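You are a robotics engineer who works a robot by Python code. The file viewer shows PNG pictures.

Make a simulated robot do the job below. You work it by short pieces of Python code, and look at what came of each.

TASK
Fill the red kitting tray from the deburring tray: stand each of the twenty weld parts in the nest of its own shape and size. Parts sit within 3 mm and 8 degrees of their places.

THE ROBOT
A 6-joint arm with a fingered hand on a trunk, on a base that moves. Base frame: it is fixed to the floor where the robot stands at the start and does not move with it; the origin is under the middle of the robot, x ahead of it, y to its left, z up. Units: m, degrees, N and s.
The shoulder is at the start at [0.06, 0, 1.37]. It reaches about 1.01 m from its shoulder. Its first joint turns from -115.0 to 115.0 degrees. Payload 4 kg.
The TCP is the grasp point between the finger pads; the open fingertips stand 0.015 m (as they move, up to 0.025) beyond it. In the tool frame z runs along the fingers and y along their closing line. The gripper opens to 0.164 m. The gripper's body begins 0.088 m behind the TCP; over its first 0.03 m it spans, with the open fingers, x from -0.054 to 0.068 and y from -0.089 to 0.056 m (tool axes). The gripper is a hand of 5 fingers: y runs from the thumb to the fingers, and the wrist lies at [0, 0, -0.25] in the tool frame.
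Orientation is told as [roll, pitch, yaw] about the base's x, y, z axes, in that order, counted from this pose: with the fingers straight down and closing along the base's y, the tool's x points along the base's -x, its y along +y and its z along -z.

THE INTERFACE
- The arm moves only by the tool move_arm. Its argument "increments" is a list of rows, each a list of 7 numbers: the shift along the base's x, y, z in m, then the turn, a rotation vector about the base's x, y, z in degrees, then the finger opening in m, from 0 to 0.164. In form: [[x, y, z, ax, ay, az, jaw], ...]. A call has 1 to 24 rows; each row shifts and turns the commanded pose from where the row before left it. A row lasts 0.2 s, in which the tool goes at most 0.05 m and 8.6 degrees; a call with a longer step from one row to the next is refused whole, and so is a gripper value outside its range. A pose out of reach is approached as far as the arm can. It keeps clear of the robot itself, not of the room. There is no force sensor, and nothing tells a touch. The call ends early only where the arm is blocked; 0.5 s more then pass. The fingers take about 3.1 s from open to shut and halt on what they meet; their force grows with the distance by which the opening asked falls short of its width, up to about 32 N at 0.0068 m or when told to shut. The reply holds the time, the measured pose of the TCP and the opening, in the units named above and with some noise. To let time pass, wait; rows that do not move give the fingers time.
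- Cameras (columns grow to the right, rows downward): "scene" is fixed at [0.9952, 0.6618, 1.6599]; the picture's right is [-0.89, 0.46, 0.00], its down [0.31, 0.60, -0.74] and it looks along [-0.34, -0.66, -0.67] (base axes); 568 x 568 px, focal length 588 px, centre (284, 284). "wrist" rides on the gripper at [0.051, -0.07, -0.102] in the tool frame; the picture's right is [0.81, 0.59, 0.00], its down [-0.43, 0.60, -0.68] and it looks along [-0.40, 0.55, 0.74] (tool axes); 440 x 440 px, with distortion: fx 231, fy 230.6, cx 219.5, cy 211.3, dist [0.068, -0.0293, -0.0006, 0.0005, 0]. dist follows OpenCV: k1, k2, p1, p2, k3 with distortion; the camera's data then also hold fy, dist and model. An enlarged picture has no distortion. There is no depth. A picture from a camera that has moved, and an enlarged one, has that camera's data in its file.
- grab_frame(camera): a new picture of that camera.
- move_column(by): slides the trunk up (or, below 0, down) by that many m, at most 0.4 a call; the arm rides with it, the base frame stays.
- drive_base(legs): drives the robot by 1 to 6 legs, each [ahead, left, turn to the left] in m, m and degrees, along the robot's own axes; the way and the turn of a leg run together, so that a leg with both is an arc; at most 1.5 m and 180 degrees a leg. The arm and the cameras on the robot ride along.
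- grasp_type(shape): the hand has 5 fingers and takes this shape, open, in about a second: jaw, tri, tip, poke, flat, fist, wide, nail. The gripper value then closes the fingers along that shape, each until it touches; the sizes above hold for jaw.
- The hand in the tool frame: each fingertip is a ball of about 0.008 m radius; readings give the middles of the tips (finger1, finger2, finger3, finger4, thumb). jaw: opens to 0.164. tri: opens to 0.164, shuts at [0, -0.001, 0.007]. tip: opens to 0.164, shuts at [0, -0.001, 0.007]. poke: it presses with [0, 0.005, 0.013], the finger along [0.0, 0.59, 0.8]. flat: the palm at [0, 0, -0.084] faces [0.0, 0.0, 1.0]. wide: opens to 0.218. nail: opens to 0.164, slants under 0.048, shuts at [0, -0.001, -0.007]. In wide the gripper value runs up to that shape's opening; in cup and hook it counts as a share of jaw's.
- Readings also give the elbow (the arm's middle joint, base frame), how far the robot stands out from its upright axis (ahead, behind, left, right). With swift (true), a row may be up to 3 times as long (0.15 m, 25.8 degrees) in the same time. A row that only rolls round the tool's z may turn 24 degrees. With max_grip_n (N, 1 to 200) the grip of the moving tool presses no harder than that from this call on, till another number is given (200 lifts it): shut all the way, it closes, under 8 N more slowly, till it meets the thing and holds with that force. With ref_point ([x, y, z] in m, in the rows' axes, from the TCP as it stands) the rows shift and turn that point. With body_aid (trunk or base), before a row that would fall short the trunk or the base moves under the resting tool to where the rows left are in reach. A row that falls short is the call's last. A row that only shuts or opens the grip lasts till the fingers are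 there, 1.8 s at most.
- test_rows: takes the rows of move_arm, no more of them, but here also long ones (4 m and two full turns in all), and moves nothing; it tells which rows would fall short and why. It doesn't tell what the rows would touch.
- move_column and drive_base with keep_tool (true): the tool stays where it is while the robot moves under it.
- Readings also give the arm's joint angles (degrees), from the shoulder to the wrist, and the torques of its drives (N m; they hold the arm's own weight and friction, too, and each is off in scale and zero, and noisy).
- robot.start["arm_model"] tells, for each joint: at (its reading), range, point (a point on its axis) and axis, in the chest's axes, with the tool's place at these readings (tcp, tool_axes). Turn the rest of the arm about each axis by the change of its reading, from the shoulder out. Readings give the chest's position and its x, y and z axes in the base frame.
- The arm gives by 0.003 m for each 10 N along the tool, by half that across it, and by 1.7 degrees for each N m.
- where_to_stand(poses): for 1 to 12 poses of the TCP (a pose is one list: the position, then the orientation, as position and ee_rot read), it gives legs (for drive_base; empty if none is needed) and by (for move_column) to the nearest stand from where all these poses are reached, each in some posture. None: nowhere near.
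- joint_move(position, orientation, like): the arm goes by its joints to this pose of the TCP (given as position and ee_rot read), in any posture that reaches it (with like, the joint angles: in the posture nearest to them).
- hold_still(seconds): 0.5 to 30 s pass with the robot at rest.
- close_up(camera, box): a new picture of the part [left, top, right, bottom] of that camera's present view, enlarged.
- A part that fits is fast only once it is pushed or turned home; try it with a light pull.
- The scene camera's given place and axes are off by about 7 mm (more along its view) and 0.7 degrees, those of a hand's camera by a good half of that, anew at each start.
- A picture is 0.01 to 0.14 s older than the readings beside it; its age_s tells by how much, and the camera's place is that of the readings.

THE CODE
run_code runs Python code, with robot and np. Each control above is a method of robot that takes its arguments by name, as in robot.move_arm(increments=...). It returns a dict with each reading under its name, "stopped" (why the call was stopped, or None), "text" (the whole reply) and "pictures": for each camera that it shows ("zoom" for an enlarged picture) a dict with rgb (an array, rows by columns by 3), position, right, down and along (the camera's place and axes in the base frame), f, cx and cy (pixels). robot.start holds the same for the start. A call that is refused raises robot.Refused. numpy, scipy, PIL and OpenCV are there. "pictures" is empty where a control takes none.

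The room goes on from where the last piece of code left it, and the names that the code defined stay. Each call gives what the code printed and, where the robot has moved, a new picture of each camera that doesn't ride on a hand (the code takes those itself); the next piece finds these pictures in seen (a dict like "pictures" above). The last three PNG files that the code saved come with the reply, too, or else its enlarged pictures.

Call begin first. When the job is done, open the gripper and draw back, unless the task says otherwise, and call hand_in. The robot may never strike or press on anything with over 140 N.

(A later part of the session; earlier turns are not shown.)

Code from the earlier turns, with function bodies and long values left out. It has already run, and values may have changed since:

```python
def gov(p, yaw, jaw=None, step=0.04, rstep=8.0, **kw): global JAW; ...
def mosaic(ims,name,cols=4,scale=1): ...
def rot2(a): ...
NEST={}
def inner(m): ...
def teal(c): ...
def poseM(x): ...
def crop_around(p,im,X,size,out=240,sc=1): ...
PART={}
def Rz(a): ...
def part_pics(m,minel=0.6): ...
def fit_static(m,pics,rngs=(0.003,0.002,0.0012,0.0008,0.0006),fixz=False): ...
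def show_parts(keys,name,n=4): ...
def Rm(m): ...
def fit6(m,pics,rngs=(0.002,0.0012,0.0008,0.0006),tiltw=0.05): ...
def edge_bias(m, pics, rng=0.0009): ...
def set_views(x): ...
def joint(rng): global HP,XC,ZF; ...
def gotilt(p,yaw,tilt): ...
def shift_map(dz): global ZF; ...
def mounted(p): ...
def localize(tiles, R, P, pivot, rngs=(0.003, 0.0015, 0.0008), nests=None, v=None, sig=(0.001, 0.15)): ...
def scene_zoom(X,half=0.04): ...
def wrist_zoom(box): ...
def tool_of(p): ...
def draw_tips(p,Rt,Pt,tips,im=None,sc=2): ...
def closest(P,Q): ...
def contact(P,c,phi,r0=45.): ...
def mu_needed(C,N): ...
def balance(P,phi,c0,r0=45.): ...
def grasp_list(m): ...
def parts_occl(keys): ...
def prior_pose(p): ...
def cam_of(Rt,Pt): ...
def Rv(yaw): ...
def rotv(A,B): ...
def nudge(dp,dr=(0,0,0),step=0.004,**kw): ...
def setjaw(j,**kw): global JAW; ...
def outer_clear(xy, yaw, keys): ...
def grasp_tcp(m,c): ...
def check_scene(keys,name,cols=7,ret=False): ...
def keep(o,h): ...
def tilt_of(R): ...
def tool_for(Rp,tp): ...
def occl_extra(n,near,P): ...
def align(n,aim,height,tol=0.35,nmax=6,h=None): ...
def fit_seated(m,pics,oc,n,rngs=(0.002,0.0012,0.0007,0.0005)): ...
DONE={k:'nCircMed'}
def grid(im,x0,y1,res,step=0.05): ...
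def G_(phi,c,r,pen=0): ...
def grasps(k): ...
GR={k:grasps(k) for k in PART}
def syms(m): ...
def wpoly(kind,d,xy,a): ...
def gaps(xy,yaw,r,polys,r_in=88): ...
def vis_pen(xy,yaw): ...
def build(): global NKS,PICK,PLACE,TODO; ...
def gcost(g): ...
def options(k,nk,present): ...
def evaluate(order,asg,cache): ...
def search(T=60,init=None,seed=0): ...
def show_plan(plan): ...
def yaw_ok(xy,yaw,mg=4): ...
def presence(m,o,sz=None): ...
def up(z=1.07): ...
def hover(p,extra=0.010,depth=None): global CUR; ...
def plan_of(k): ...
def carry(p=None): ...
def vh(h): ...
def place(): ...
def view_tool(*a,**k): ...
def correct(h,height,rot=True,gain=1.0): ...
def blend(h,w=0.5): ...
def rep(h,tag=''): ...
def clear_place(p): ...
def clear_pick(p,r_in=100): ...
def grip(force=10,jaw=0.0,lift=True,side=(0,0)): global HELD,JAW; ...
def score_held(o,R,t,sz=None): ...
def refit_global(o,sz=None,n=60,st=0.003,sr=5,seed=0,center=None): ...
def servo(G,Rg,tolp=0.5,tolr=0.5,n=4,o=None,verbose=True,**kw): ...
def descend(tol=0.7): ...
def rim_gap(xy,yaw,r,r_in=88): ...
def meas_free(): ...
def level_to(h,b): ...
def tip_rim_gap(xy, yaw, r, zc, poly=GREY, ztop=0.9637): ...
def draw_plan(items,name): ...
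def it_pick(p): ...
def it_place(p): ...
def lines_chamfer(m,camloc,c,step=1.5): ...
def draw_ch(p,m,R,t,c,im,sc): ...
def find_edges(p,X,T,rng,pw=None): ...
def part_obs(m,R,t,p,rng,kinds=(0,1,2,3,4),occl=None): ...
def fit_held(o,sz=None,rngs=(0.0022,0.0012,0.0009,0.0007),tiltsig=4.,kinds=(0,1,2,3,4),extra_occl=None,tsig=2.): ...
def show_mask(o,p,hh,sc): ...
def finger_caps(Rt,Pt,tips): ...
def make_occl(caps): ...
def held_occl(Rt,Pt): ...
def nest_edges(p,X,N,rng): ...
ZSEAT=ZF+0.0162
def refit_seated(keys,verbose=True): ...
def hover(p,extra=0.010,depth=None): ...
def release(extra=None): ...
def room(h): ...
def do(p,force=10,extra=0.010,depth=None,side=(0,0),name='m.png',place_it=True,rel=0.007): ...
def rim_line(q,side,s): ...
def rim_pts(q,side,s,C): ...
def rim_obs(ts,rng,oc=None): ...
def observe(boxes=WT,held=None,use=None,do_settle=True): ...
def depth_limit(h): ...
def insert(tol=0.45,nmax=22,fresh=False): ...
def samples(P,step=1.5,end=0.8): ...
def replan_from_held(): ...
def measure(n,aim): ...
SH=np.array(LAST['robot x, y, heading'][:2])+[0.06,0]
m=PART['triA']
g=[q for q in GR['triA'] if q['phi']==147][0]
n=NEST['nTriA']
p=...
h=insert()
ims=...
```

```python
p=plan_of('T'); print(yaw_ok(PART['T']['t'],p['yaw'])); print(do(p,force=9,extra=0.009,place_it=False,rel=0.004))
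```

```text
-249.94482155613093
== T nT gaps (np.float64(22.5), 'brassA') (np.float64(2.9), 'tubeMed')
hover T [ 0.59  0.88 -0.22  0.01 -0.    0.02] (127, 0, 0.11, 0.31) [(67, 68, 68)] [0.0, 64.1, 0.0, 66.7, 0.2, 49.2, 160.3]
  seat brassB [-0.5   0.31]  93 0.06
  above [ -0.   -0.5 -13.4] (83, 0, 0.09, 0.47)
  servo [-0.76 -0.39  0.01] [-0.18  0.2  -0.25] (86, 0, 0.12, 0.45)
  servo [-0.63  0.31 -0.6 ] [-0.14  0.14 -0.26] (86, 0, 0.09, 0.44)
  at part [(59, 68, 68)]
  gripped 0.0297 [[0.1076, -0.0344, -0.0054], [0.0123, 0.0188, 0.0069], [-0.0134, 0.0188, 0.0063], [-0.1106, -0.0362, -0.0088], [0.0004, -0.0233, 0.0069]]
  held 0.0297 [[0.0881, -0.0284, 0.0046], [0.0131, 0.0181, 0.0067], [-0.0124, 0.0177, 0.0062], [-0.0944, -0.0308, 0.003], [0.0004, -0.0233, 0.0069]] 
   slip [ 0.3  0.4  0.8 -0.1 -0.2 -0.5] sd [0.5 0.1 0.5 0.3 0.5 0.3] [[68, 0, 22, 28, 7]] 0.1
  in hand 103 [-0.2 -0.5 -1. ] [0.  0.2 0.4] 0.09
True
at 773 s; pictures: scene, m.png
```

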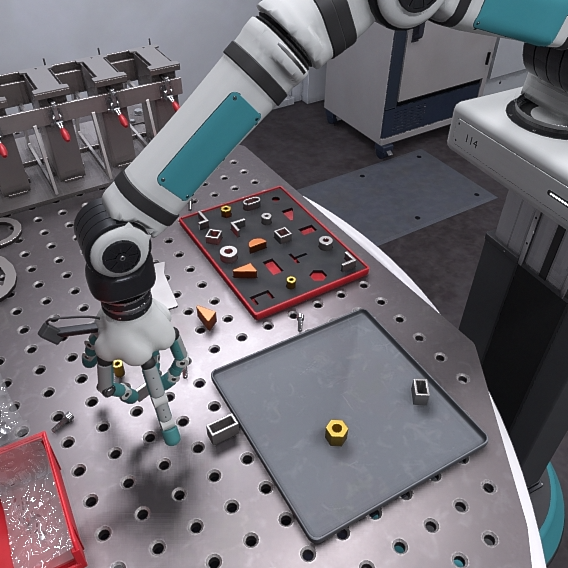

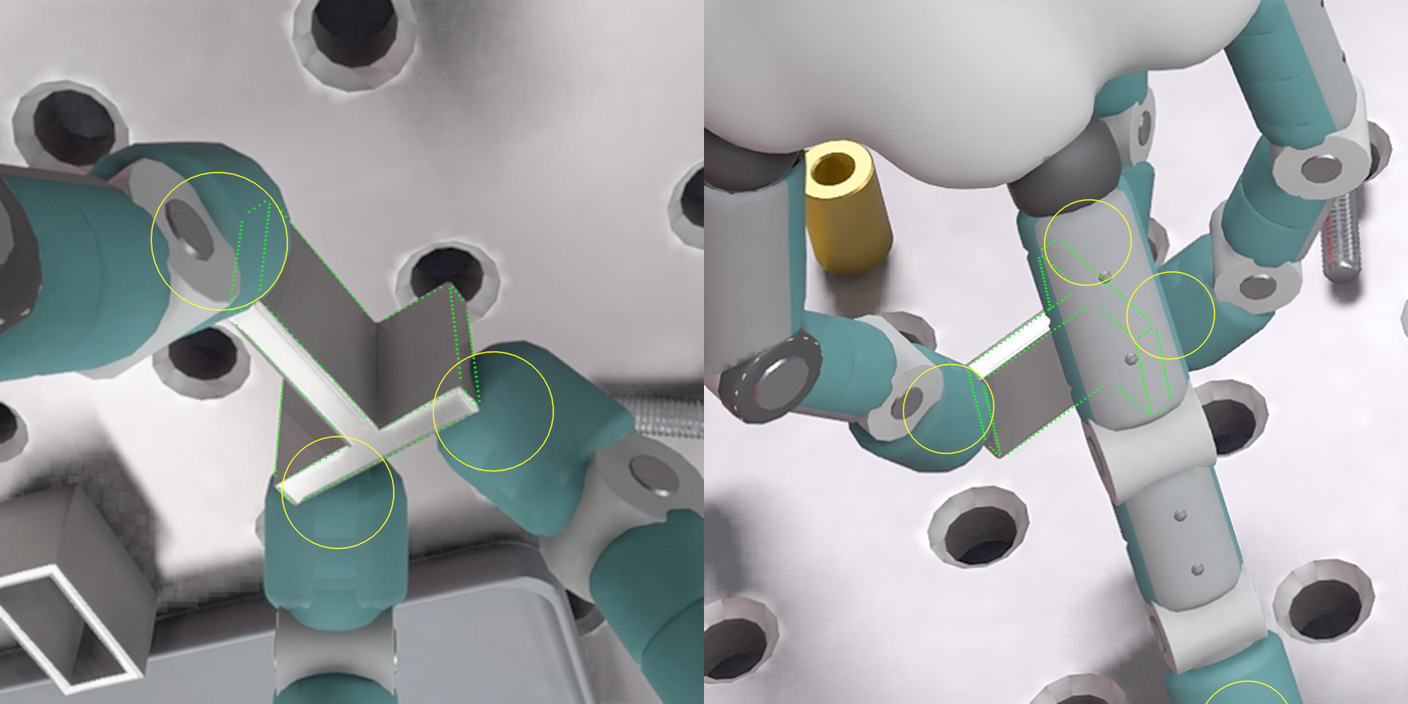

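```python
print({k:(v if not hasattr(v,'shape') or v.size<10 else '...') for k,v in CUR.items() if k not in('ims',)})
mosaic(place(),'m.png',2,0.65)
```

```text
[117.4978, 119.5008, 125.3858],
        [116.8281, 119.1073, 124.8028],
        ...,
        [ 34.3066,  66.1681,  67.4482],
        [ 34.4413,  66.0008,  67.1689],
        [ 35.161 ,  66.2768,  67.8316]],

       [[117.9812, 119.544 , 125.9795],
        [117.7126, 119.7152, 125.7092],
        [116.7189, 119.3259, 124.7189],
        ...,
        [ 34.6698,  66.6621,  67.8379],
        [ 34.7751,  66.0548,  67.2229],
        [ 35.1068,  65.7808,  67.4413]]], shape=(440, 440, 3), dtype=float32)}, {'position': array([1.0097, 0.0985, 1.119 ]), 'right': array([-0.2684, -0.9633,  0.0007]), 'down': array([-0.7146,  0.1996,  0.6705]), 'along': array([-0.646 ,  0.1794, -0.7419]), 'f': 648.9, 'cx': 410.4, 'cy': 550.3, 'age_s': 0.126, 'rgb': array([[[158, 152, 154],
        [158, 151, 155],
        [157, 151, 155],
        ...,
        [162, 155, 158],
        [162, 156, 158],
        [165, 158, 160]],

       [[158, 151, 154],
        [158, 151, 155],
        [157, 151, 155],
        ...,
        [160, 153, 156],
        [160, 154, 157],
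        [163, 156, 159]],

       [[157, 150, 154],
        [157, 150, 155],
        [158, 151, 155],
        ...,
        [158, 151, 154],
        [159, 152, 155],
        [161, 154, 158]],

       ...,

       [[151, 146, 152],
        [153, 148, 154],
        [153, 149, 154],
        ...,
        [148, 142, 144],
        [155, 150, 153],
        [162, 157, 160]],

       [[150, 146, 153],
        [151, 147, 153],
        [152, 148, 153],
        ...,
        [148, 143, 146],
        [157, 152, 155],
        [164, 159, 162]],

       [[150, 146, 152],
        [152, 148, 154],
        [152, 148, 152],
        ...,
        [147, 143, 144],
        [156, 152, 153],
        [166, 162, 162]]], shape=(440, 440, 3), dtype=uint8), '_b0.6': array([[[157.9898, 151.4355, 154.3362],
        [157.8293, 151.1056, 154.8345],
        [157.2289, 151.    , 154.9991],
        ...,
        [161.2134, 154.2682, 157.2666],
        [161.8156, 155.4769, 157.9272],
        [163.3105, 156.6398, 158.9828]],

       [[157.8293, 150.9435, 154.3379],
        [157.7237, 150.8893, 154.8349],
        [157.393 , 150.9713, 154.9987],
        ...,
        [159.9995, 153.1086, 156.1082],
        [160.5987, 154.1523, 157.0428],
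        [162.0368, 155.3122, 158.2591]],

       [[157.2263, 150.2306, 154.4478],
        [157.3908, 150.4195, 154.8627],
        [157.8021, 150.9137, 155.0266],
        ...,
        [158.4229, 151.3426, 154.3426],
        [159.1134, 152.198 , 155.3336],
        [160.2745, 153.3293, 156.879 ]],

       ...,

       [[151.4503, 146.6236, 152.8382],
        [152.3876, 147.6972, 153.5826],
        [152.6942, 148.5548, 153.6642],
        ...,
        [148.0522, 142.5867, 144.8313],
        [155.0396, 149.9614, 152.6458],
        [159.6561, 154.7677, 157.4769]],

       [[150.6198, 146.4526, 152.8907],
        [151.3921, 147.2527, 153.1658],
        [152.0068, 148.006 , 152.9235],
        ...,
        [148.1175, 143.1424, 145.5608],
        [156.2618, 151.3999, 154.009 ],
        [161.4258, 156.5922, 159.1461]],

       [[150.5679, 146.5628, 152.774 ],
        [151.4518, 147.4492, 153.2235],
        [151.843 , 147.952 , 152.5122],
        ...,
        [147.5727, 143.1173, 144.7306],
        [156.2834, 151.9446, 153.5054],
        [162.2483, 157.9121, 159.1438]]], shape=(440, 440, 3), dtype=float32)}, {'position': array([1.0097, 0.0985, 1.119 ]), 'right': array([-0.2684, -0.9633,  0.0007]), 'down': array([-0.7146,  0.1996,  0.6705]), 'along': array([-0.646 ,  0.1794, -0.7419]), 'f': 650.6, 'cx': 26.5, 'cy': 551.0, 'age_s': 0.126, 'rgb': array([[[155, 148, 151],
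        [156, 150, 152],
        [154, 147, 149],
        ...,
        [ 28,  42,  45],
        [ 29,  42,  45],
        [ 29,  42,  45]],

       [[153, 145, 149],
        [152, 145, 148],
        [153, 146, 148],
        ...,
        [ 29,  43,  45],
        [ 29,  43,  45],
        [ 28,  43,  46]],

       [[151, 144, 147],
        [149, 142, 145],
        [150, 143, 146],
        ...,
        [ 29,  44,  46],
        [ 28,  43,  44],
        [ 28,  43,  45]],

       ...,

       [[ 65,  61,  63],
        [ 66,  62,  63],
        [ 67,  62,  63],
        ...,
        [ 27,  47,  49],
        [ 27,  48,  50],
        [ 27,  48,  50]],

       [[ 66,  61,  63],
        [ 66,  61,  63],
        [ 67,  61,  62],
        ...,
        [ 28,  48,  51],
        [ 28,  48,  50],
        [ 29,  48,  51]],

       [[ 67,  62,  64],
        [ 68,  62,  63],
        [ 67,  61,  62],
        ...,
        [ 28,  48,  50],
        [ 28,  48,  51],
        [ 28,  48,  50]]], shape=(440, 440, 3), dtype=uint8), '_b0.6': array([[[154.4207, 147.4207, 150.4156],
        [154.425 , 147.8125, 150.2577],
        [154.153 , 147.262 , 149.3271],
        ...,
        [ 28.5576,  42.6167,  45.1681],
        [ 28.8311,  42.3413,  45.0548],
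        [ 28.7717,  42.3362,  45.2181]],

       [[152.7152, 145.326 , 148.7109],
        [152.3887, 145.3882, 148.2484],
        [152.9744, 146.0001, 148.2571],
        ...,
        [ 28.8606,  43.1146,  45.224 ],
        [ 28.7242,  42.8666,  45.03  ],
        [ 28.3904,  42.8362,  45.3884]],

       [[150.6713, 143.4524, 146.6704],
        [150.1013, 143.0482, 146.0713],
        [151.0439, 144.0435, 146.7942],
        ...,
        [ 28.8854,  43.6383,  45.4972],
        [ 28.3908,  43.2489,  44.7236],
        [ 28.119 ,  43.0591,  44.8961]],

       ...,

       [[ 65.6221,  61.339 ,  63.055 ],
        [ 65.9227,  61.5852,  62.8593],
        [ 66.4141,  61.5527,  62.5843],
        ...,
        [ 27.2801,  47.5602,  49.7817],
        [ 27.1728,  47.8631,  49.9492],
        [ 27.1741,  47.8884,  50.1116]],

       [[ 66.1155,  61.222 ,  63.1064],
        [ 66.3844,  61.2754,  62.885 ],
        [ 66.7443,  61.1403,  62.2527],
        ...,
        [ 27.8619,  47.8653,  50.3642],
        [ 27.9422,  47.9718,  50.3035],
        [ 28.2726,  47.9974,  50.4997]],

       [[ 66.8819,  61.6621,  63.4355],
        [ 67.161 ,  61.5548,  62.9409],
        [ 66.9977,  61.0085,  62.0642],
        ...,
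        [ 27.9983,  47.8893,  50.2206],
        [ 28.0497,  47.9974,  50.5494],
        [ 28.2146,  48.    ,  50.4412]]], shape=(440, 440, 3), dtype=float32)}], 'x': array([-0.0336, -0.5051, -0.318 , -0.0083, -0.0048,  0.0087]), 'info': (87, 0, 0.15, 0.48), 'cov': array([[ 0.2321, -0.1044,  0.1521],
       [-0.1044,  0.0947, -0.0938],
       [ 0.1521, -0.0938,  0.1582]]), 'tips': array([[ 0.0881, -0.0284,  0.0046],
       [ 0.0131,  0.0181,  0.0067],
       [-0.0124,  0.0177,  0.0062],
       [-0.0944, -0.0308,  0.003 ],
       [ 0.0004, -0.0233,  0.0069]]), 'occl': <function make_occl.<locals>.<lambda> at 0x7f77647c5da0>}, 'rel': 0.004, 'h': {'R': array([[ 0.3353,  0.9421, -0.0019],
       [-0.9421,  0.3353,  0.0034],
       [ 0.0039,  0.0006,  1.    ]]), 't': array([0.9282, 0.1253, 1.0124]), 'x': array([-1.2031,  0.6964,  0.1641,  1.445 , -2.2331,  0.4148]), 'sd': array([0.4486, 0.1212, 0.4602, 0.2675, 0.5092, 0.2707]), 'n': [[68, 0, 22, 29, 7]], 'med': 0.09, 'score': np.float64(103.08957843387451)}, 'held': np.True_}
  over off [ 0.21 -1.15 16.37] rot [1.9 0.3 0.3] err 1.24 slip [-0.1 -0.3 -0.2  1.8  0.7  1.1] n [129, 84] med 0.14 loc (141, 150, 0.06, 0.1)
  align off [0.66 0.74 2.94] rot [0.8 0.2 0.6] err 1.23 slip [ 0.  -0.1 -0.2  0.4 -0.1  0. ] n [130, 81] med 0.15 loc (116, 93, 0.05, 0.09)
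  align off [-0.89 -0.17  2.01] rot [ 0.8 -0.   0.2] err 0.95 slip [-0.  -0.1 -0.1  0.2 -0.4  0. ] n [132, 79] med 0.15 loc (112, 88, 0.07, 0.09)
  align off [ 0.26 -0.2   1.18] rot [ 0.6 -0.5  0.3] err 0.39 slip [-0.2  0.   0.1 -0.  -0.6  0.1] n [132, 81] med 0.14 loc (113, 98, 0.06, 0.09)
  enter off [ 0.58  0.11 -1.61] rot [ 0.3 -0.6  0.2] err 0.65 slip [-0.2  0.1  0.1 -0.3 -0.5  0. ] n [114, 66] med 0.16 loc (114, 87, 0.06, 0.09)
  depth allowed -2.9
  deep off [-0.37  0.01 -2.52] rot [ 0.1 -0.9  0.4] err 0.48 slip [-0.1  0.1  0.1 -0.6 -0.8  0.2] n [109, 66] med 0.16 loc (90, 81, 0.06, 0.09)
at 789 s; pictures: scene, m.png
```

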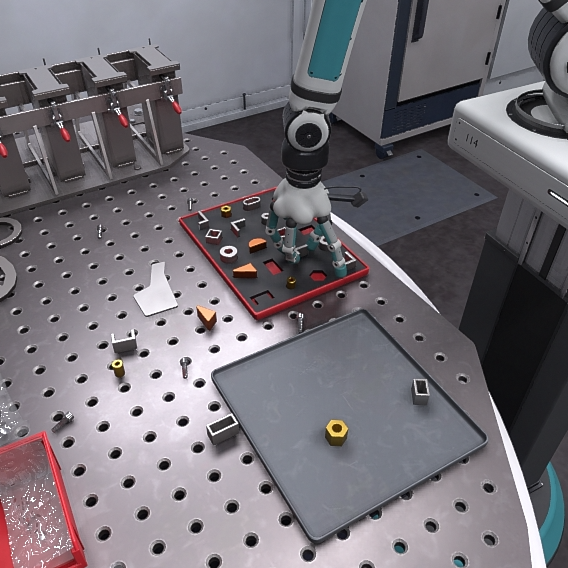

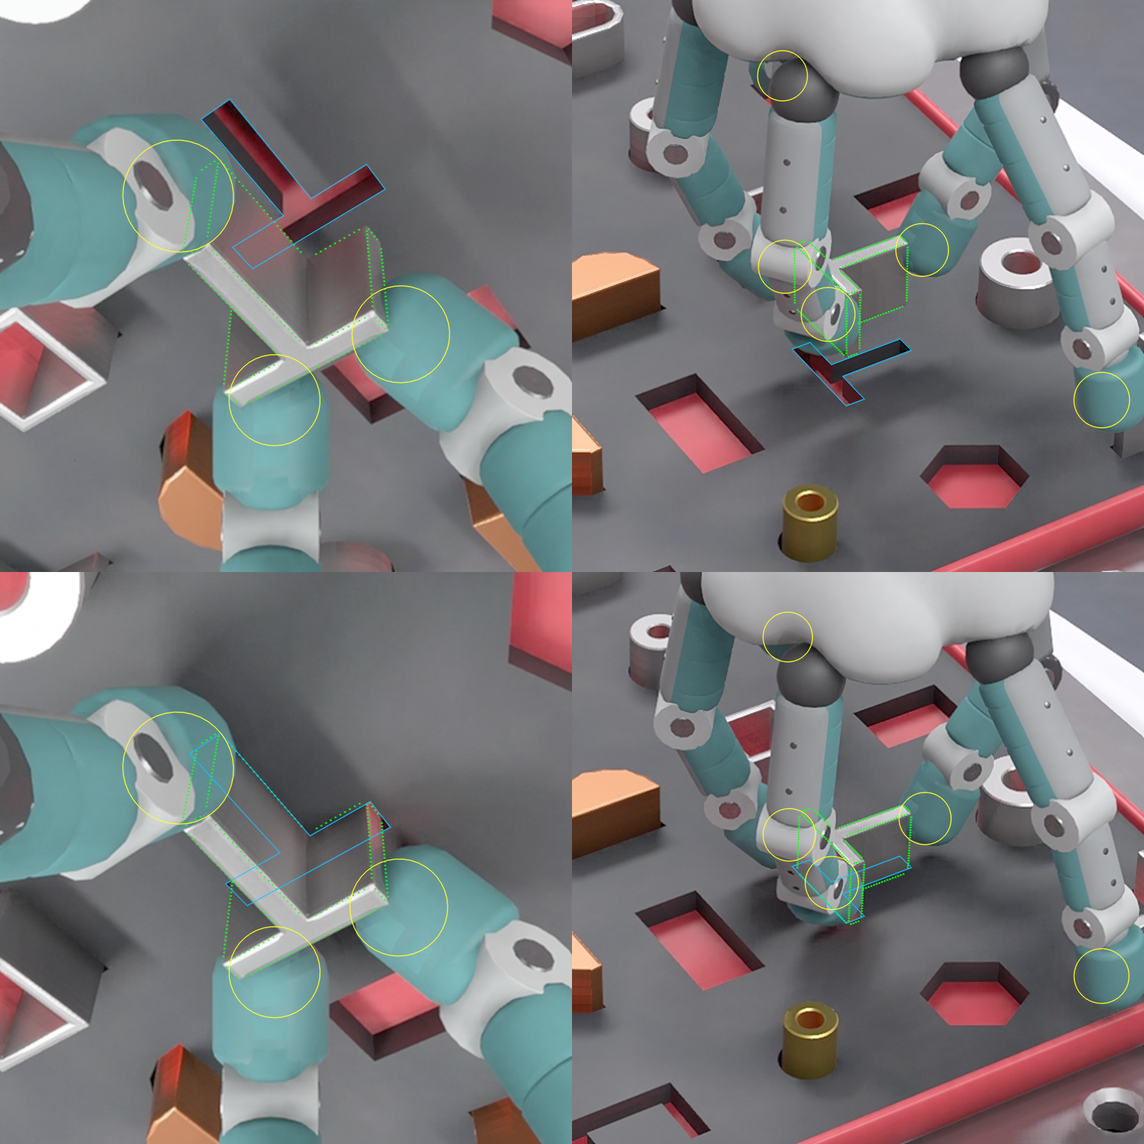

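```python
import inspect
h=CUR['h2']; print(room(h),h['high'],h['low'],h['err']); print(np.round(h['o']['tips']@h['o']['R'].T+h['o']['P'],4))
```

```text
[ 7.7  7.6  8.6 15.2  8.2] -2.276936276962238 -2.7523880280453383 0.48479304010480817
[[ 0.5426  0.0055  0.977 ]
 [ 0.5938 -0.0665  0.9776]
 [ 0.5953 -0.0917  0.9786]
 [ 0.5525 -0.1766  0.9844]
 [ 0.5536 -0.0817  0.9775]]
at 789 s; pictures: none, as the robot has not moved
```

```python
mosaic(release(),'m.png',2,0.8)
```

```text
SEATED? T ([94, 89], 0.11) [-0.7   0.04 16.06] tilt [-0.5  0.6] turn 0.5 t 793.1
at 793 s; pictures: scene, m.png
```

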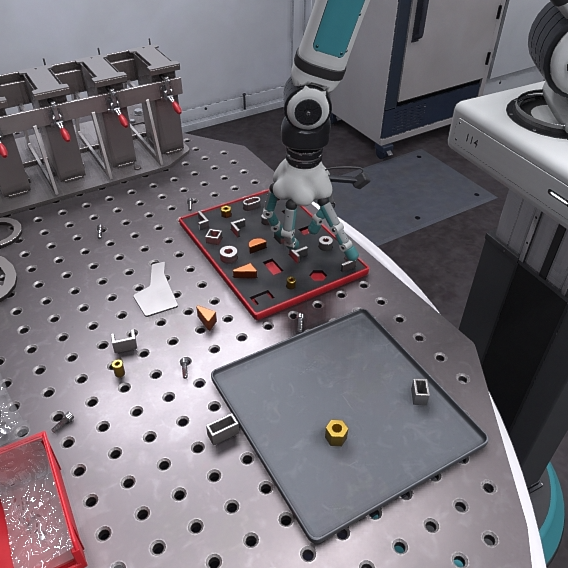

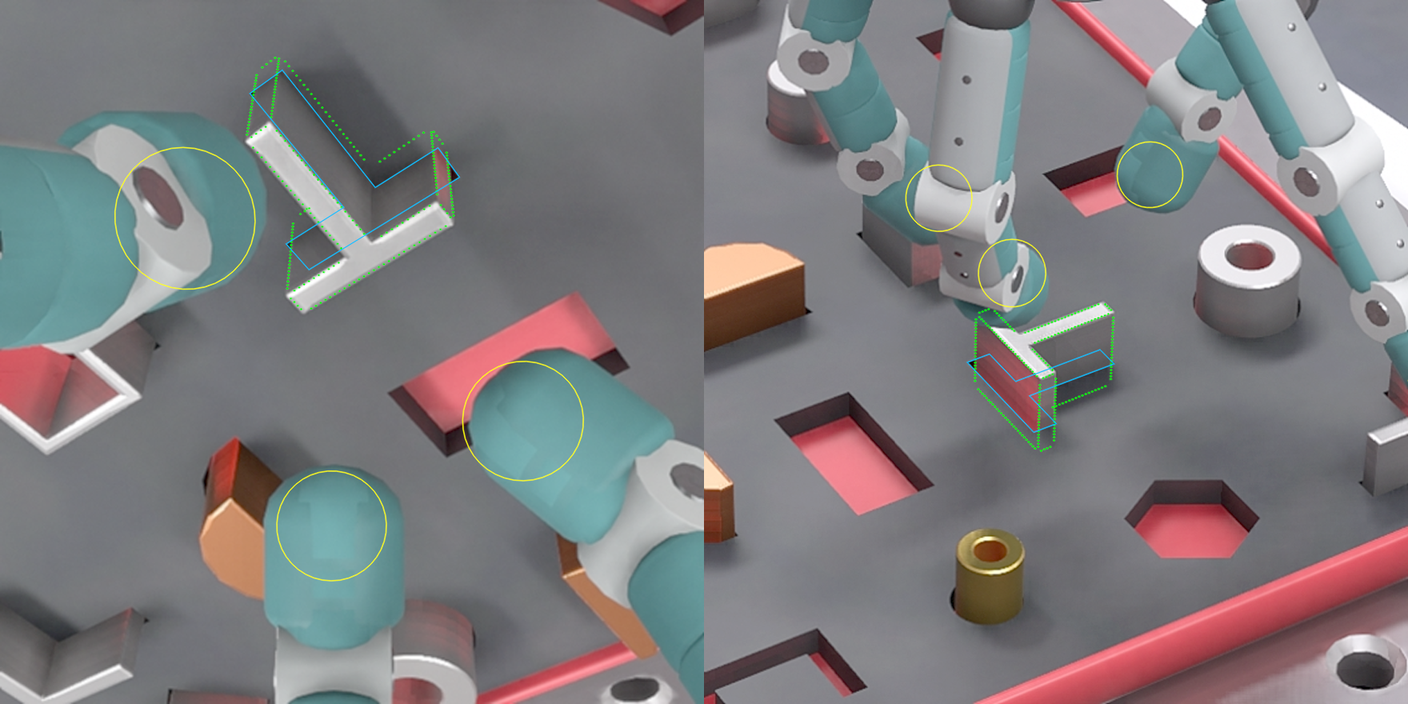

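```python
print(do(plan_of('brassA'),force=8))
```

```text
== brassA nCircB gaps (np.float64(25.0), 'chan') (np.float64(9.3), 'oval')
hover brassA [ 0.85  0.65  0.11  0.   -0.   -0.  ] (72, 0, 0.24, 0.54) [(55, 66, 72)] [7.5, 69.4, 0.0, 56.1, 0.2, 54.3, -7.5]
  seat T [-0.78  0.05] 0.4 108 0.06
  above [  0.   -0.4 -12.6] (80, 0, 0.21, 0.51)
  servo [ 0.09  0.14 -0.11] [-0.05  0.05 -0.07] (84, 0, 0.14, 0.48)
  at part [(68, 72, 72)]
  gripped 0.0108 [[0.1027, -0.034, -0.0036], [0.0079, 0.0112, 0.0061], [-0.0083, 0.011, 0.0066], [-0.102, -0.033, -0.0021], [-0.0003, -0.0132, 0.007]]
  held 0.0109 [[0.0889, -0.0291, 0.0053], [0.0079, 0.0112, 0.0061], [-0.0083, 0.011, 0.0066], [-0.0912, -0.0296, 0.0044], [-0.0003, -0.0132, 0.007]] 
   slip [-0.6 -0.1  0.7  0.4  0.2  0. ] sd [0.4 0.3 0.6 0.4 0.5 0. ] [[36, 36, 8, 17, 0]] 0.11
  in hand 72 [-0.3 -0.4 -0.4] [0.4 0.6 3.6] 0.09
  over off [-1.06  0.45 15.24] rot [ 0.4  0.4 -0. ] err 1.15 slip [-0.3  0.1  0.6 -0.1  0.3 -0. ] n [98, 90] med 0.1 loc (10, 133, 0.03, 0.19)
  align off [0.51 1.03 4.97] rot [ 0.9  0.2 -0. ] err 1.15 slip [ 0.1 -0.  -0.1  0.4 -0.3 -0. ] n [98, 90] med 0.1 loc (0, 117, 0.03, 0.18)
  align off [-0.71 -0.51  1.27] rot [ 0.9  0.1 -0. ] err 0.88 slip [-0.   0.   0.1  0.2 -0.1 -0. ] n [98, 90] med 0.1 loc (0, 111, 0.03, 0.19)
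  align off [-0.23 -0.11  1.38] rot [-0.1 -2.1  0. ] err 0.26 slip [-0.9  0.3  0.1 -0.9 -2.3  0. ] n [97, 89] med 0.11 loc (0, 105, 0.03, 0.19)
  enter off [ 0.14  0.17 -1.72] rot [ 1.  -1.3  0. ] err 0.23 slip [-0.1 -0.2 -0.2  0.8 -0.4  0. ] n [88, 70] med 0.1 loc (0, 102, 0.03, 0.18)
  depth allowed -6.6
  deep off [ 0.29  0.08 -3.41] rot [ 1.1 -1.4  0. ] err 0.31 slip [-0.1 -0.2 -0.2  0.8 -0.5  0. ] n [87, 71] med 0.1 loc (0, 99, 0.03, 0.19)
  deep off [ 0.27  0.05 -6.83] rot [ 1.3 -1.2  0. ] err 0.28 slip [-0.1 -0.4 -0.1  1.  -0.3  0. ] n [86, 73] med 0.14 loc (6, 96, 0.03, 0.19)
  SEATED? brassA ([83, 89], 0.09) [-0.23 -0.42 16.23] tilt [ 0.5 -0.7] turn 0.0 t 826.7
True
at 827 s; pictures: scene, m.png
```

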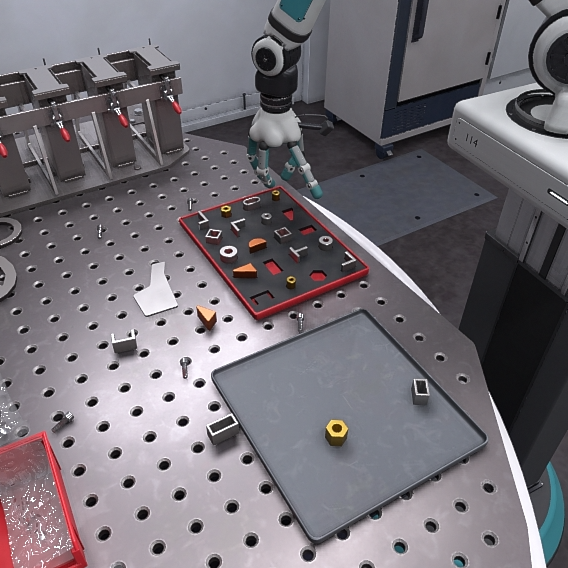

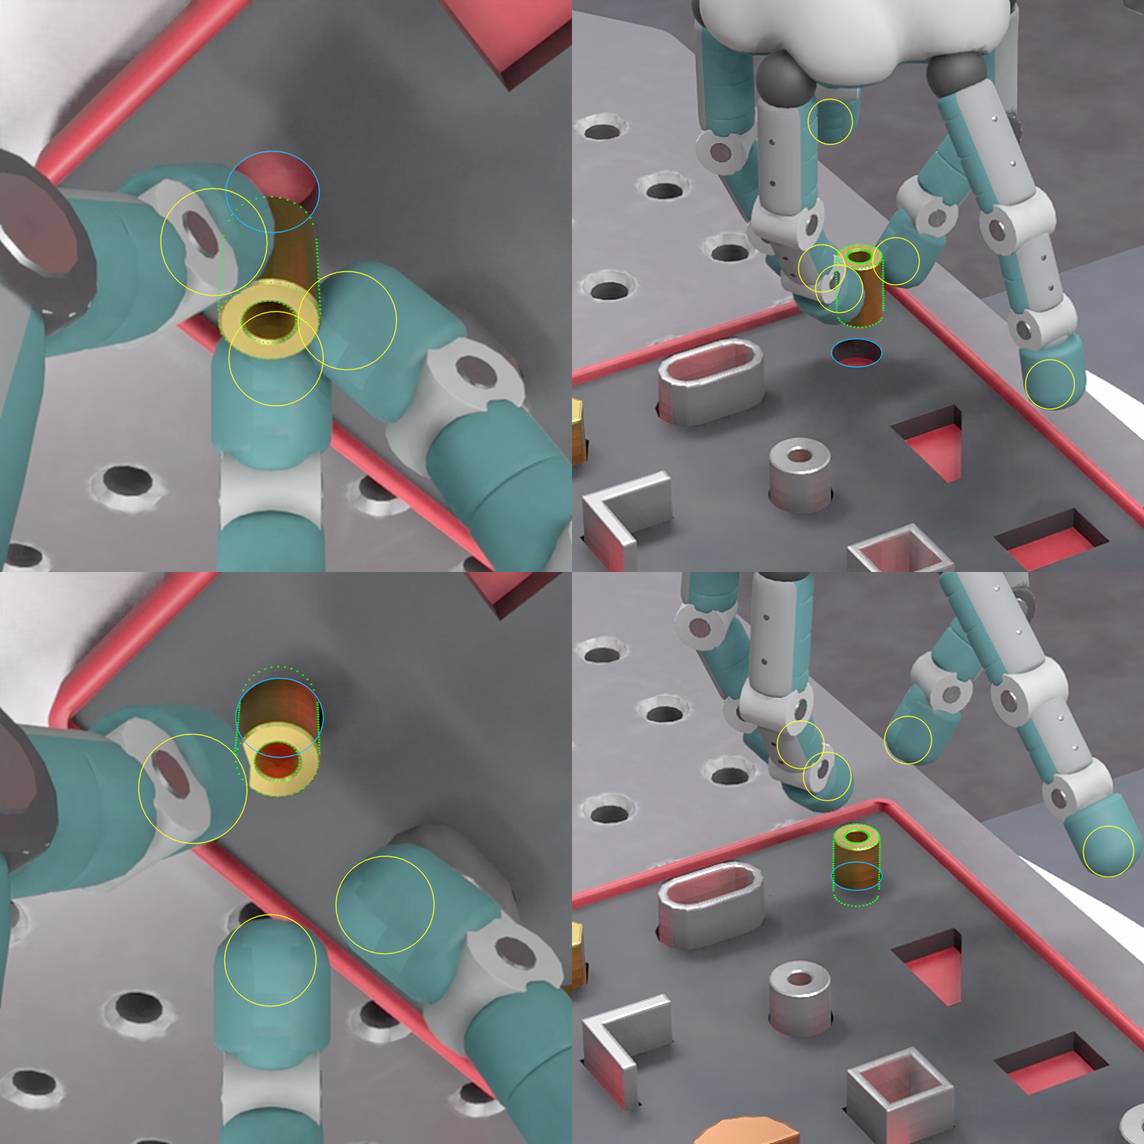

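```python
ok=do(plan_of('triB'),force=12,place_it=False); print(ok)
```

```text
== triB nTriB gaps (np.float64(71.8), 'triA') (np.float64(8.5), 'T')
hover triB [ 0.93 -0.56 -0.41 -0.    0.01  0.03] (62, 36, 0.12, 0.32) [(55, 56, 64)] [13.4, 48.9, 0.0, 98.5, -0.8, 32.3, 161.9]
  seat brassA [-0.19 -0.48]  93 0.09
  above [ -0.4   0.1 -13.6] (75, 27, 0.13, 0.31)
  servo [ 0.19 -0.4  -0.19] [0.12 0.23 0.16] (76, 25, 0.13, 0.32)
  at part [(61, 64, 64)]
  gripped 0.0155 [[0.1111, -0.0355, -0.0088], [0.0102, 0.0128, 0.0057], [-0.008, 0.0118, 0.0063], [-0.1081, -0.035, -0.0076], [-0.0005, -0.0152, 0.0061]]
  held 0.0141 [[0.1002, -0.0319, 0.0], [0.0102, 0.0128, 0.0057], [-0.0079, 0.0106, 0.0059], [-0.0885, -0.0284, 0.005], [-0.0002, -0.0141, 0.0071]] 
   slip [-0.6 -0.5 -0.   1.2 -0.1  3. ] sd [0.2 0.1 0.3 0.6 0.5 0.3] [[64, 0, 17, 18, 12]] 0.05
  in hand 87 [ 0.5  0.6 -0.1] [ 0.2 -1.4 -3. ] 0.07
True
at 842 s; pictures: scene, m.png
```

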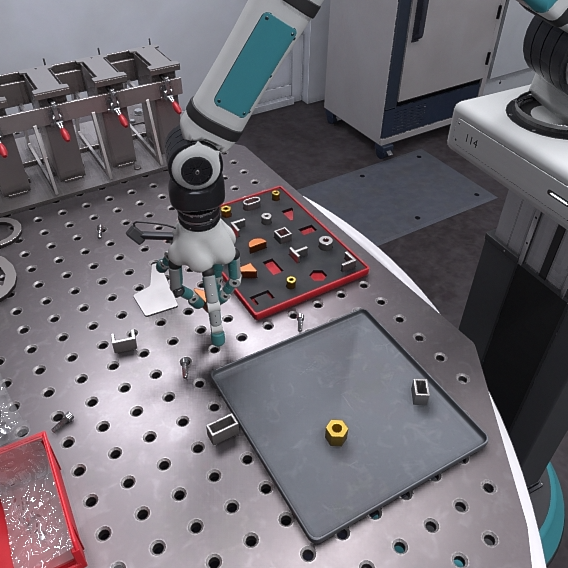

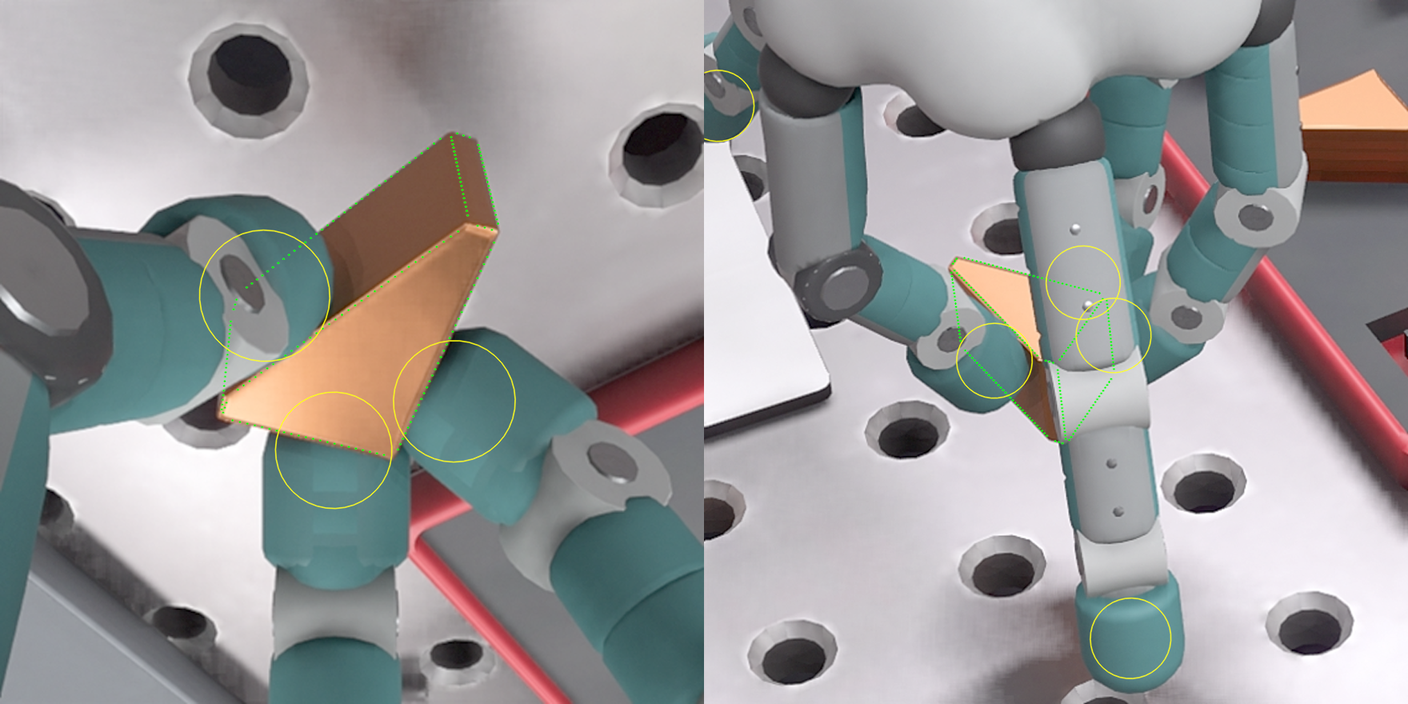

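```python
keep(CUR['o'],CUR['h']); CUR['keep']=False; replan_from_held()
n=NEST[CUR['nk']]; xy=n['xy']+rot2(CUR['aim'])@CUR['g']['c']/1000; print(xy, np.linalg.norm(xy-SH), CUR['g'])
```

```text
yaw2 -122.1 gap (np.float64(5.4), 'sqA')
[ 0.5276 -0.2205] 0.43299154112424265 {'phi': np.float64(143.82397494837153), 'c': array([-10.0912,  -0.9151]), 'r': np.float64(17.699999999999612), 'pen': 0.3}
at 842 s; pictures: none, as the robot has not moved
```

```python
mosaic(place(),'m.png',2,0.65)
```

```text
  over off [ 0.35 -0.26 13.42] rot [-1.6 -0.  -0. ] err 0.46 slip [-0.1  0.3  0.3 -0.5 -0.8  0. ] n [102, 85] med 0.1 loc (121, 109, 0.06, 0.12)
  align off [ 0.16 -0.54  3.24] rot [-0.1  0.6 -0.5] err 0.70 slip [ 0.2  0.   0.1 -0.   0.9 -0.3] n [103, 70] med 0.15 loc (126, 89, 0.06, 0.11)
  align off [ 0.54 -0.43  1.49] rot [ 0.2  0.1 -0.9] err 1.01 slip [ 0.  -0.1  0.2  0.2 -0.1 -0.6] n [108, 71] med 0.15 loc (120, 88, 0.07, 0.11)
  align off [-0.24 -0.47  1.4 ] rot [0.2 0.4 0.2] err 0.54 slip [ 0.   0.   0.3  0.1  0.2 -0.2] n [105, 93] med 0.12 loc (119, 71, 0.08, 0.12)
  align off [-0.62  0.45  0.8 ] rot [-0.3  0.3  0.3] err 0.88 slip [ 0.   0.1 -0.2 -0.4  0.1  0. ] n [104, 88] med 0.19 loc (114, 75, 0.06, 0.11)
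  align off [0.13 0.08 1.9 ] rot [0.5 0.3 0.5] err 0.35 slip [-0.2  0.1  0.2  0.6 -0.   0.2] n [104, 83] med 0.14 loc (121, 71, 0.07, 0.12)
  enter off [ 0.53  0.52 -1.45] rot [ 0.4  0.2 -0. ] err 0.75 slip [-0.1  0.1 -0.1  0.2 -0.2 -0.4] n [102, 63] med 0.13 loc (116, 69, 0.06, 0.12)
  depth allowed -6.1
  deep off [-0.12  0.38 -4.17] rot [ 0.3 -0.6  0.1] err 0.42 slip [-0.1  0.1 -0.1 -0.  -0.8 -0.3] n [89, 64] med 0.15 loc (111, 67, 0.06, 0.12)
  deep off [ 0.65  0.16 -6.05] rot [0.5 0.2 0.1] err 0.72 slip [-0.1  0.   0.1  0.3 -0.1 -0.2] n [89, 56] med 0.15 loc (116, 71, 0.05, 0.12)
  SEATED? triB ([62, 84], 0.09) [ 0.35 -0.21 15.85] tilt [-0.1  0.1] turn 1.3 t 865.7
at 866 s; pictures: scene, m.png
```

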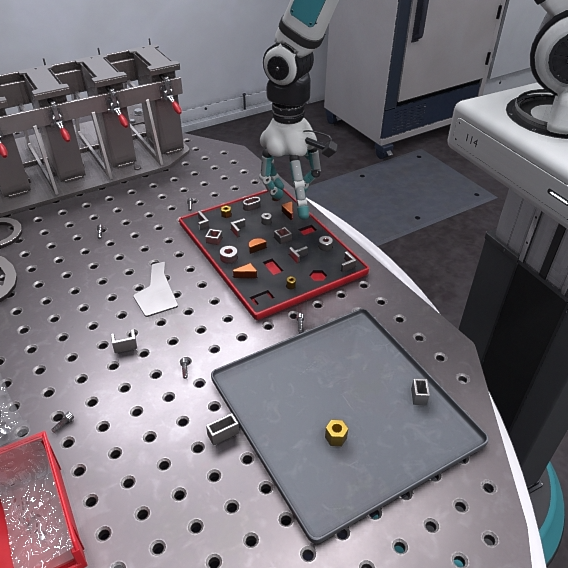

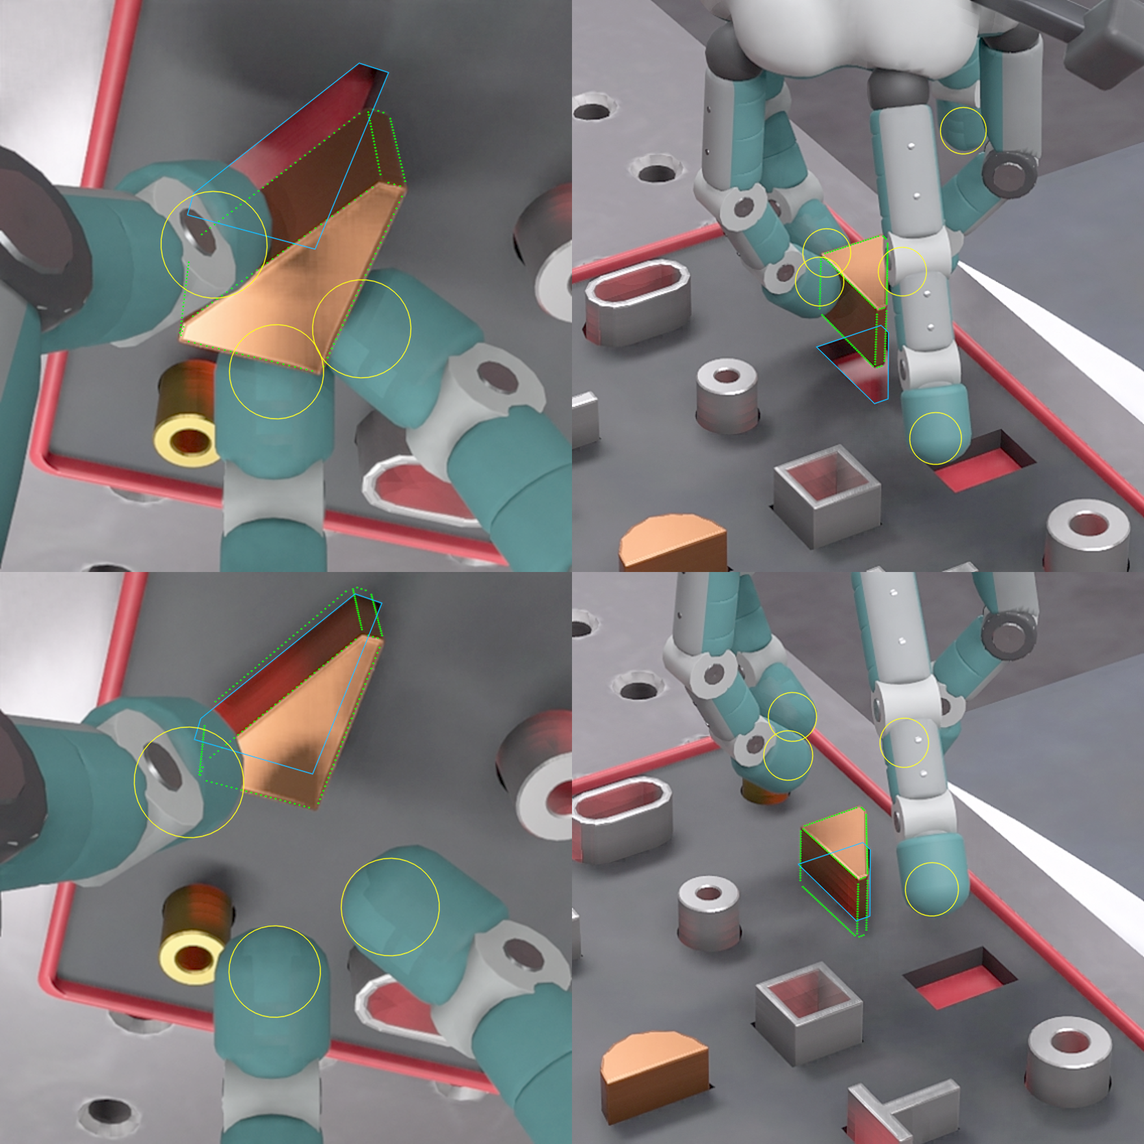

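```python
p=plan_of('rectSmall'); m=PART['rectSmall']; print(m['t'],np.linalg.norm(m['t'][:2]-SH),p['g'],m['d'],NEST[p['nk']]['d'],NEST[p['nk']]['xy'])
print(do(p,force=10,place_it=False))
```

```text
[0.5661 0.2792 0.9777] 0.3430755364553119 {'phi': 180, 'c': array([ 1. , -1.7]), 'r': 19.8, 'pen': 0} [30. 20.] [31.6308 21.6755] [ 0.5215 -0.1481]
== rectSmall nRectSmall gaps (np.float64(92.3), 'hexBig') (np.float64(8.9), 'sqA')
hover rectSmall [ 0.27  0.53 -0.09 -0.   -0.    0.  ] (91, 0, 0.12, 0.5) [(65, 82, 104)] [-26.3, 32.9, 0.0, 135.1, 1.5, 12.1, 54.5]
  seat triB [0.51 0.18] 1.2 94 0.06
  above [ -0.2  -1.2 -14.3] (85, 0, 0.11, 0.47)
  servo [1.58 0.92 1.36] [ 0.1   0.2  -0.24] (122, 0, 0.07, 0.41)
  servo [-0.02 -0.96 -0.21] [ 0.07  0.14 -0.18] (122, 0, 0.14, 0.43)
  servo [-0.15  0.28 -0.19] [ 0.11  0.17 -0.21] (122, 0, 0.1, 0.41)
  at part [(99, 104, 104)]
  gripped 0.0185 [[0.1099, -0.0355, -0.0088], [0.0099, 0.0144, 0.0062], [-0.0097, 0.0142, 0.0066], [-0.1098, -0.0354, -0.0072], [0.0008, -0.0166, 0.0065]]
  held 0.0195 [[0.0883, -0.0296, 0.0041], [0.009, 0.0136, 0.0062], [-0.0099, 0.0128, 0.0058], [-0.0892, -0.0291, 0.005], [0.0, -0.0168, 0.0053]] 
   slip [-0.3 -0.3 -0.1 -0.3 -1.5 -0.5] sd [0.1 0.2 0.3 0.3 0.3 0.4] [[54, 44, 18, 15, 3]] 0.11
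  in hand 104 [-0.4 -0.1  0.2] [-1.4  0.4  0.4] 0.12
True
at 882 s; pictures: scene, m.png
```

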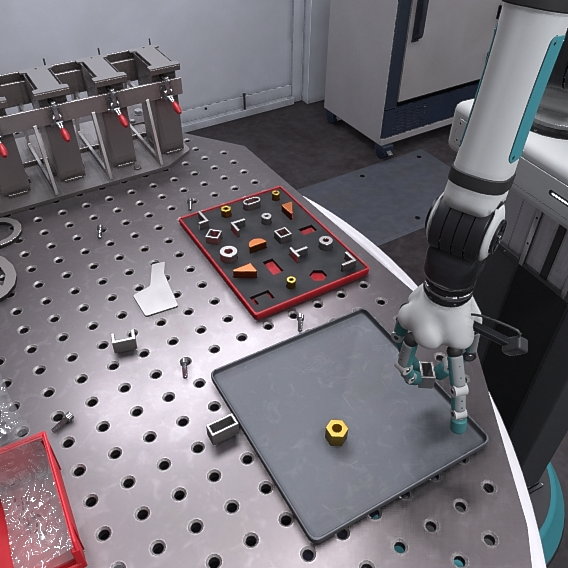

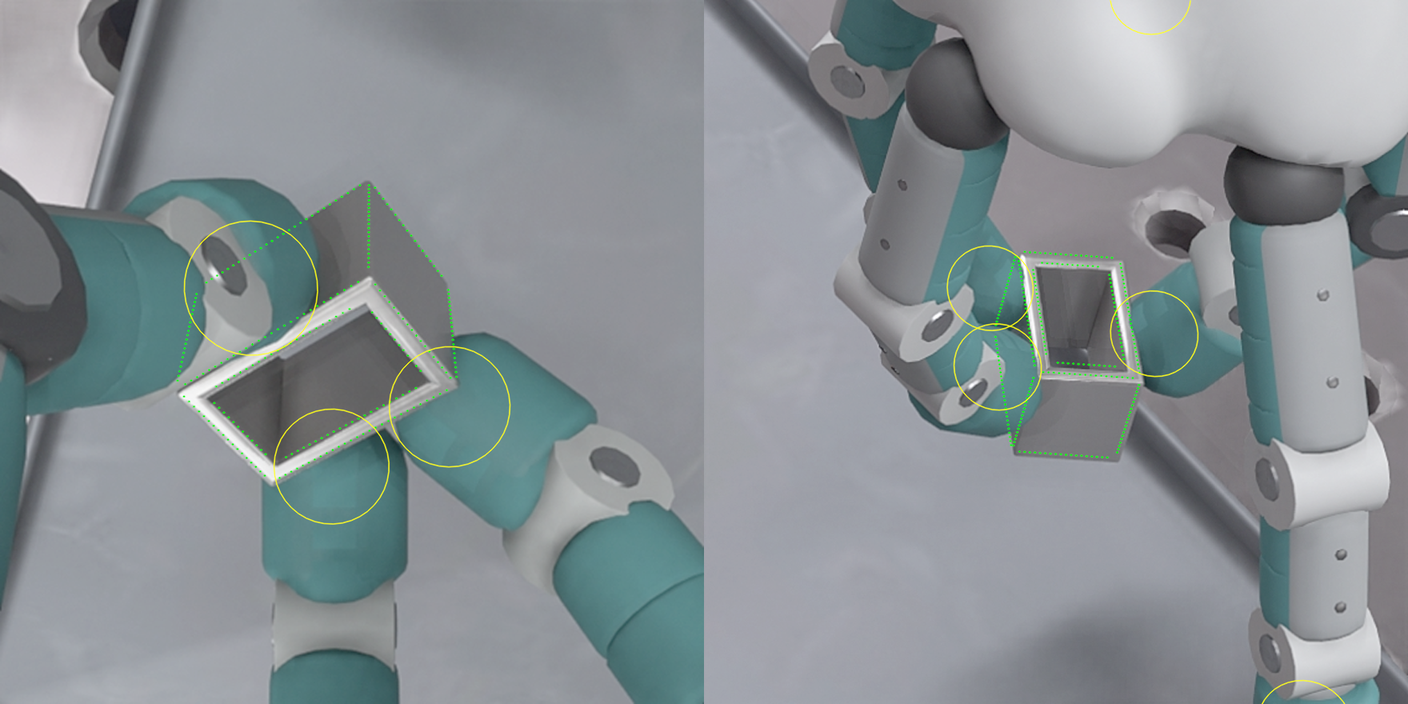

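```python
keep(CUR['o'],CUR['h']); CUR['keep']=False; replan_from_held()
up(); gov([0.60,0.10,1.07],-145,step=0.03,rstep=7)
mosaic(place(),'m.png',2,0.65)
```

```text
yaw2 -175.2 gap (np.float64(9.2), 'sqA')
  over off [ 0.12 -0.68 14.92] rot [-0.2  0.1  0.4] err 0.80 slip [ 0.4 -0.1 -0.4  1.   0.7  0.3] n [151, 120] med 0.14 loc (220, 58, 0.11, 0.16)
  align off [-0.46  0.71  3.73] rot [0.2 0.2 0.4] err 0.98 slip [ 0.1 -0.   0.   0.5  0.1  0. ] n [149, 127] med 0.13 loc (206, 35, 0.12, 0.17)
  align off [-0.09 -0.56  1.88] rot [0.2 0.2 0.4] err 0.70 slip [0.1 0.1 0.1 0.1 0.1 0. ] n [148, 126] med 0.15 loc (209, 33, 0.09, 0.16)
  align off [0.39 0.44 1.02] rot [0.3 0.1 0.4] err 0.71 slip [ 0.   0.   0.1  0.1 -0.  -0. ] n [149, 127] med 0.15 loc (210, 27, 0.11, 0.16)
  align off [-0.06 -0.41  1.15] rot [0.2 0.1 0.4] err 0.53 slip [ 0.   0.1  0.1  0.1 -0.1 -0. ] n [151, 125] med 0.11 loc (208, 34, 0.11, 0.15)
  align off [-0.87  0.15  2.22] rot [0.3 0.1 0.5] err 0.99 slip [-0.  -0.1 -0.2  0.1  0.   0.1] n [149, 127] med 0.14 loc (202, 33, 0.11, 0.17)
  align off [0.38 0.64 1.36] rot [0.1 0.1 0.4] err 0.87 slip [ 0.   0.1  0.2 -0.1 -0.  -0.1] n [150, 126] med 0.15 loc (210, 27, 0.1, 0.16)
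  align off [ 0.59 -0.77  1.62] rot [0.4 0.8 0.5] err 1.13 slip [ 0.  -0.2  0.1  0.2  0.6  0.1] n [151, 124] med 0.1 loc (215, 34, 0.1, 0.15)
  align off [-0.43 -0.31  0.79] rot [0.5 1.  0.1] err 0.57 slip [ 0.  -0.2  0.2  0.1  0.6  0.2] n [151, 121] med 0.13 loc (207, 37, 0.1, 0.15)
  align off [-0.45 -0.23  1.87] rot [0.6 1.1 0.1] err 0.53 slip [-0.  -0.2 -0.   0.2  0.3  0. ] n [151, 122] med 0.11 loc (208, 29, 0.11, 0.16)
  enter off [ 0.54 -0.18 -1.76] rot [-0.4  1.5 -0.2] err 0.61 slip [-0.2 -0.3 -0.1 -1.   0.6 -0.2] n [135, 101] med 0.15 loc (214, 25, 0.12, 0.15)
  depth allowed -6.6
  deep off [-0.38  0.24 -4.65] rot [-0.6  1.6 -0.3] err 0.54 slip [-0.2 -0.3 -0.2 -1.   0.7 -0.4] n [132, 98] med 0.15 loc (203, 25, 0.12, 0.17)
  deep off [-0.07 -0.1  -6.64] rot [-0.3  2.4 -0.9] err 0.41 slip [-0.3 -0.4 -0.2 -0.7  1.5 -1. ] n [127, 94] med 0.13 loc (200, 24, 0.11, 0.17)
  SEATED? rectSmall ([88, 116], 0.11) [ 0.73  0.78 16.15] tilt [-0.3  0.2] turn 0.6 t 907.2
at 907 s; pictures: scene, m.png
```

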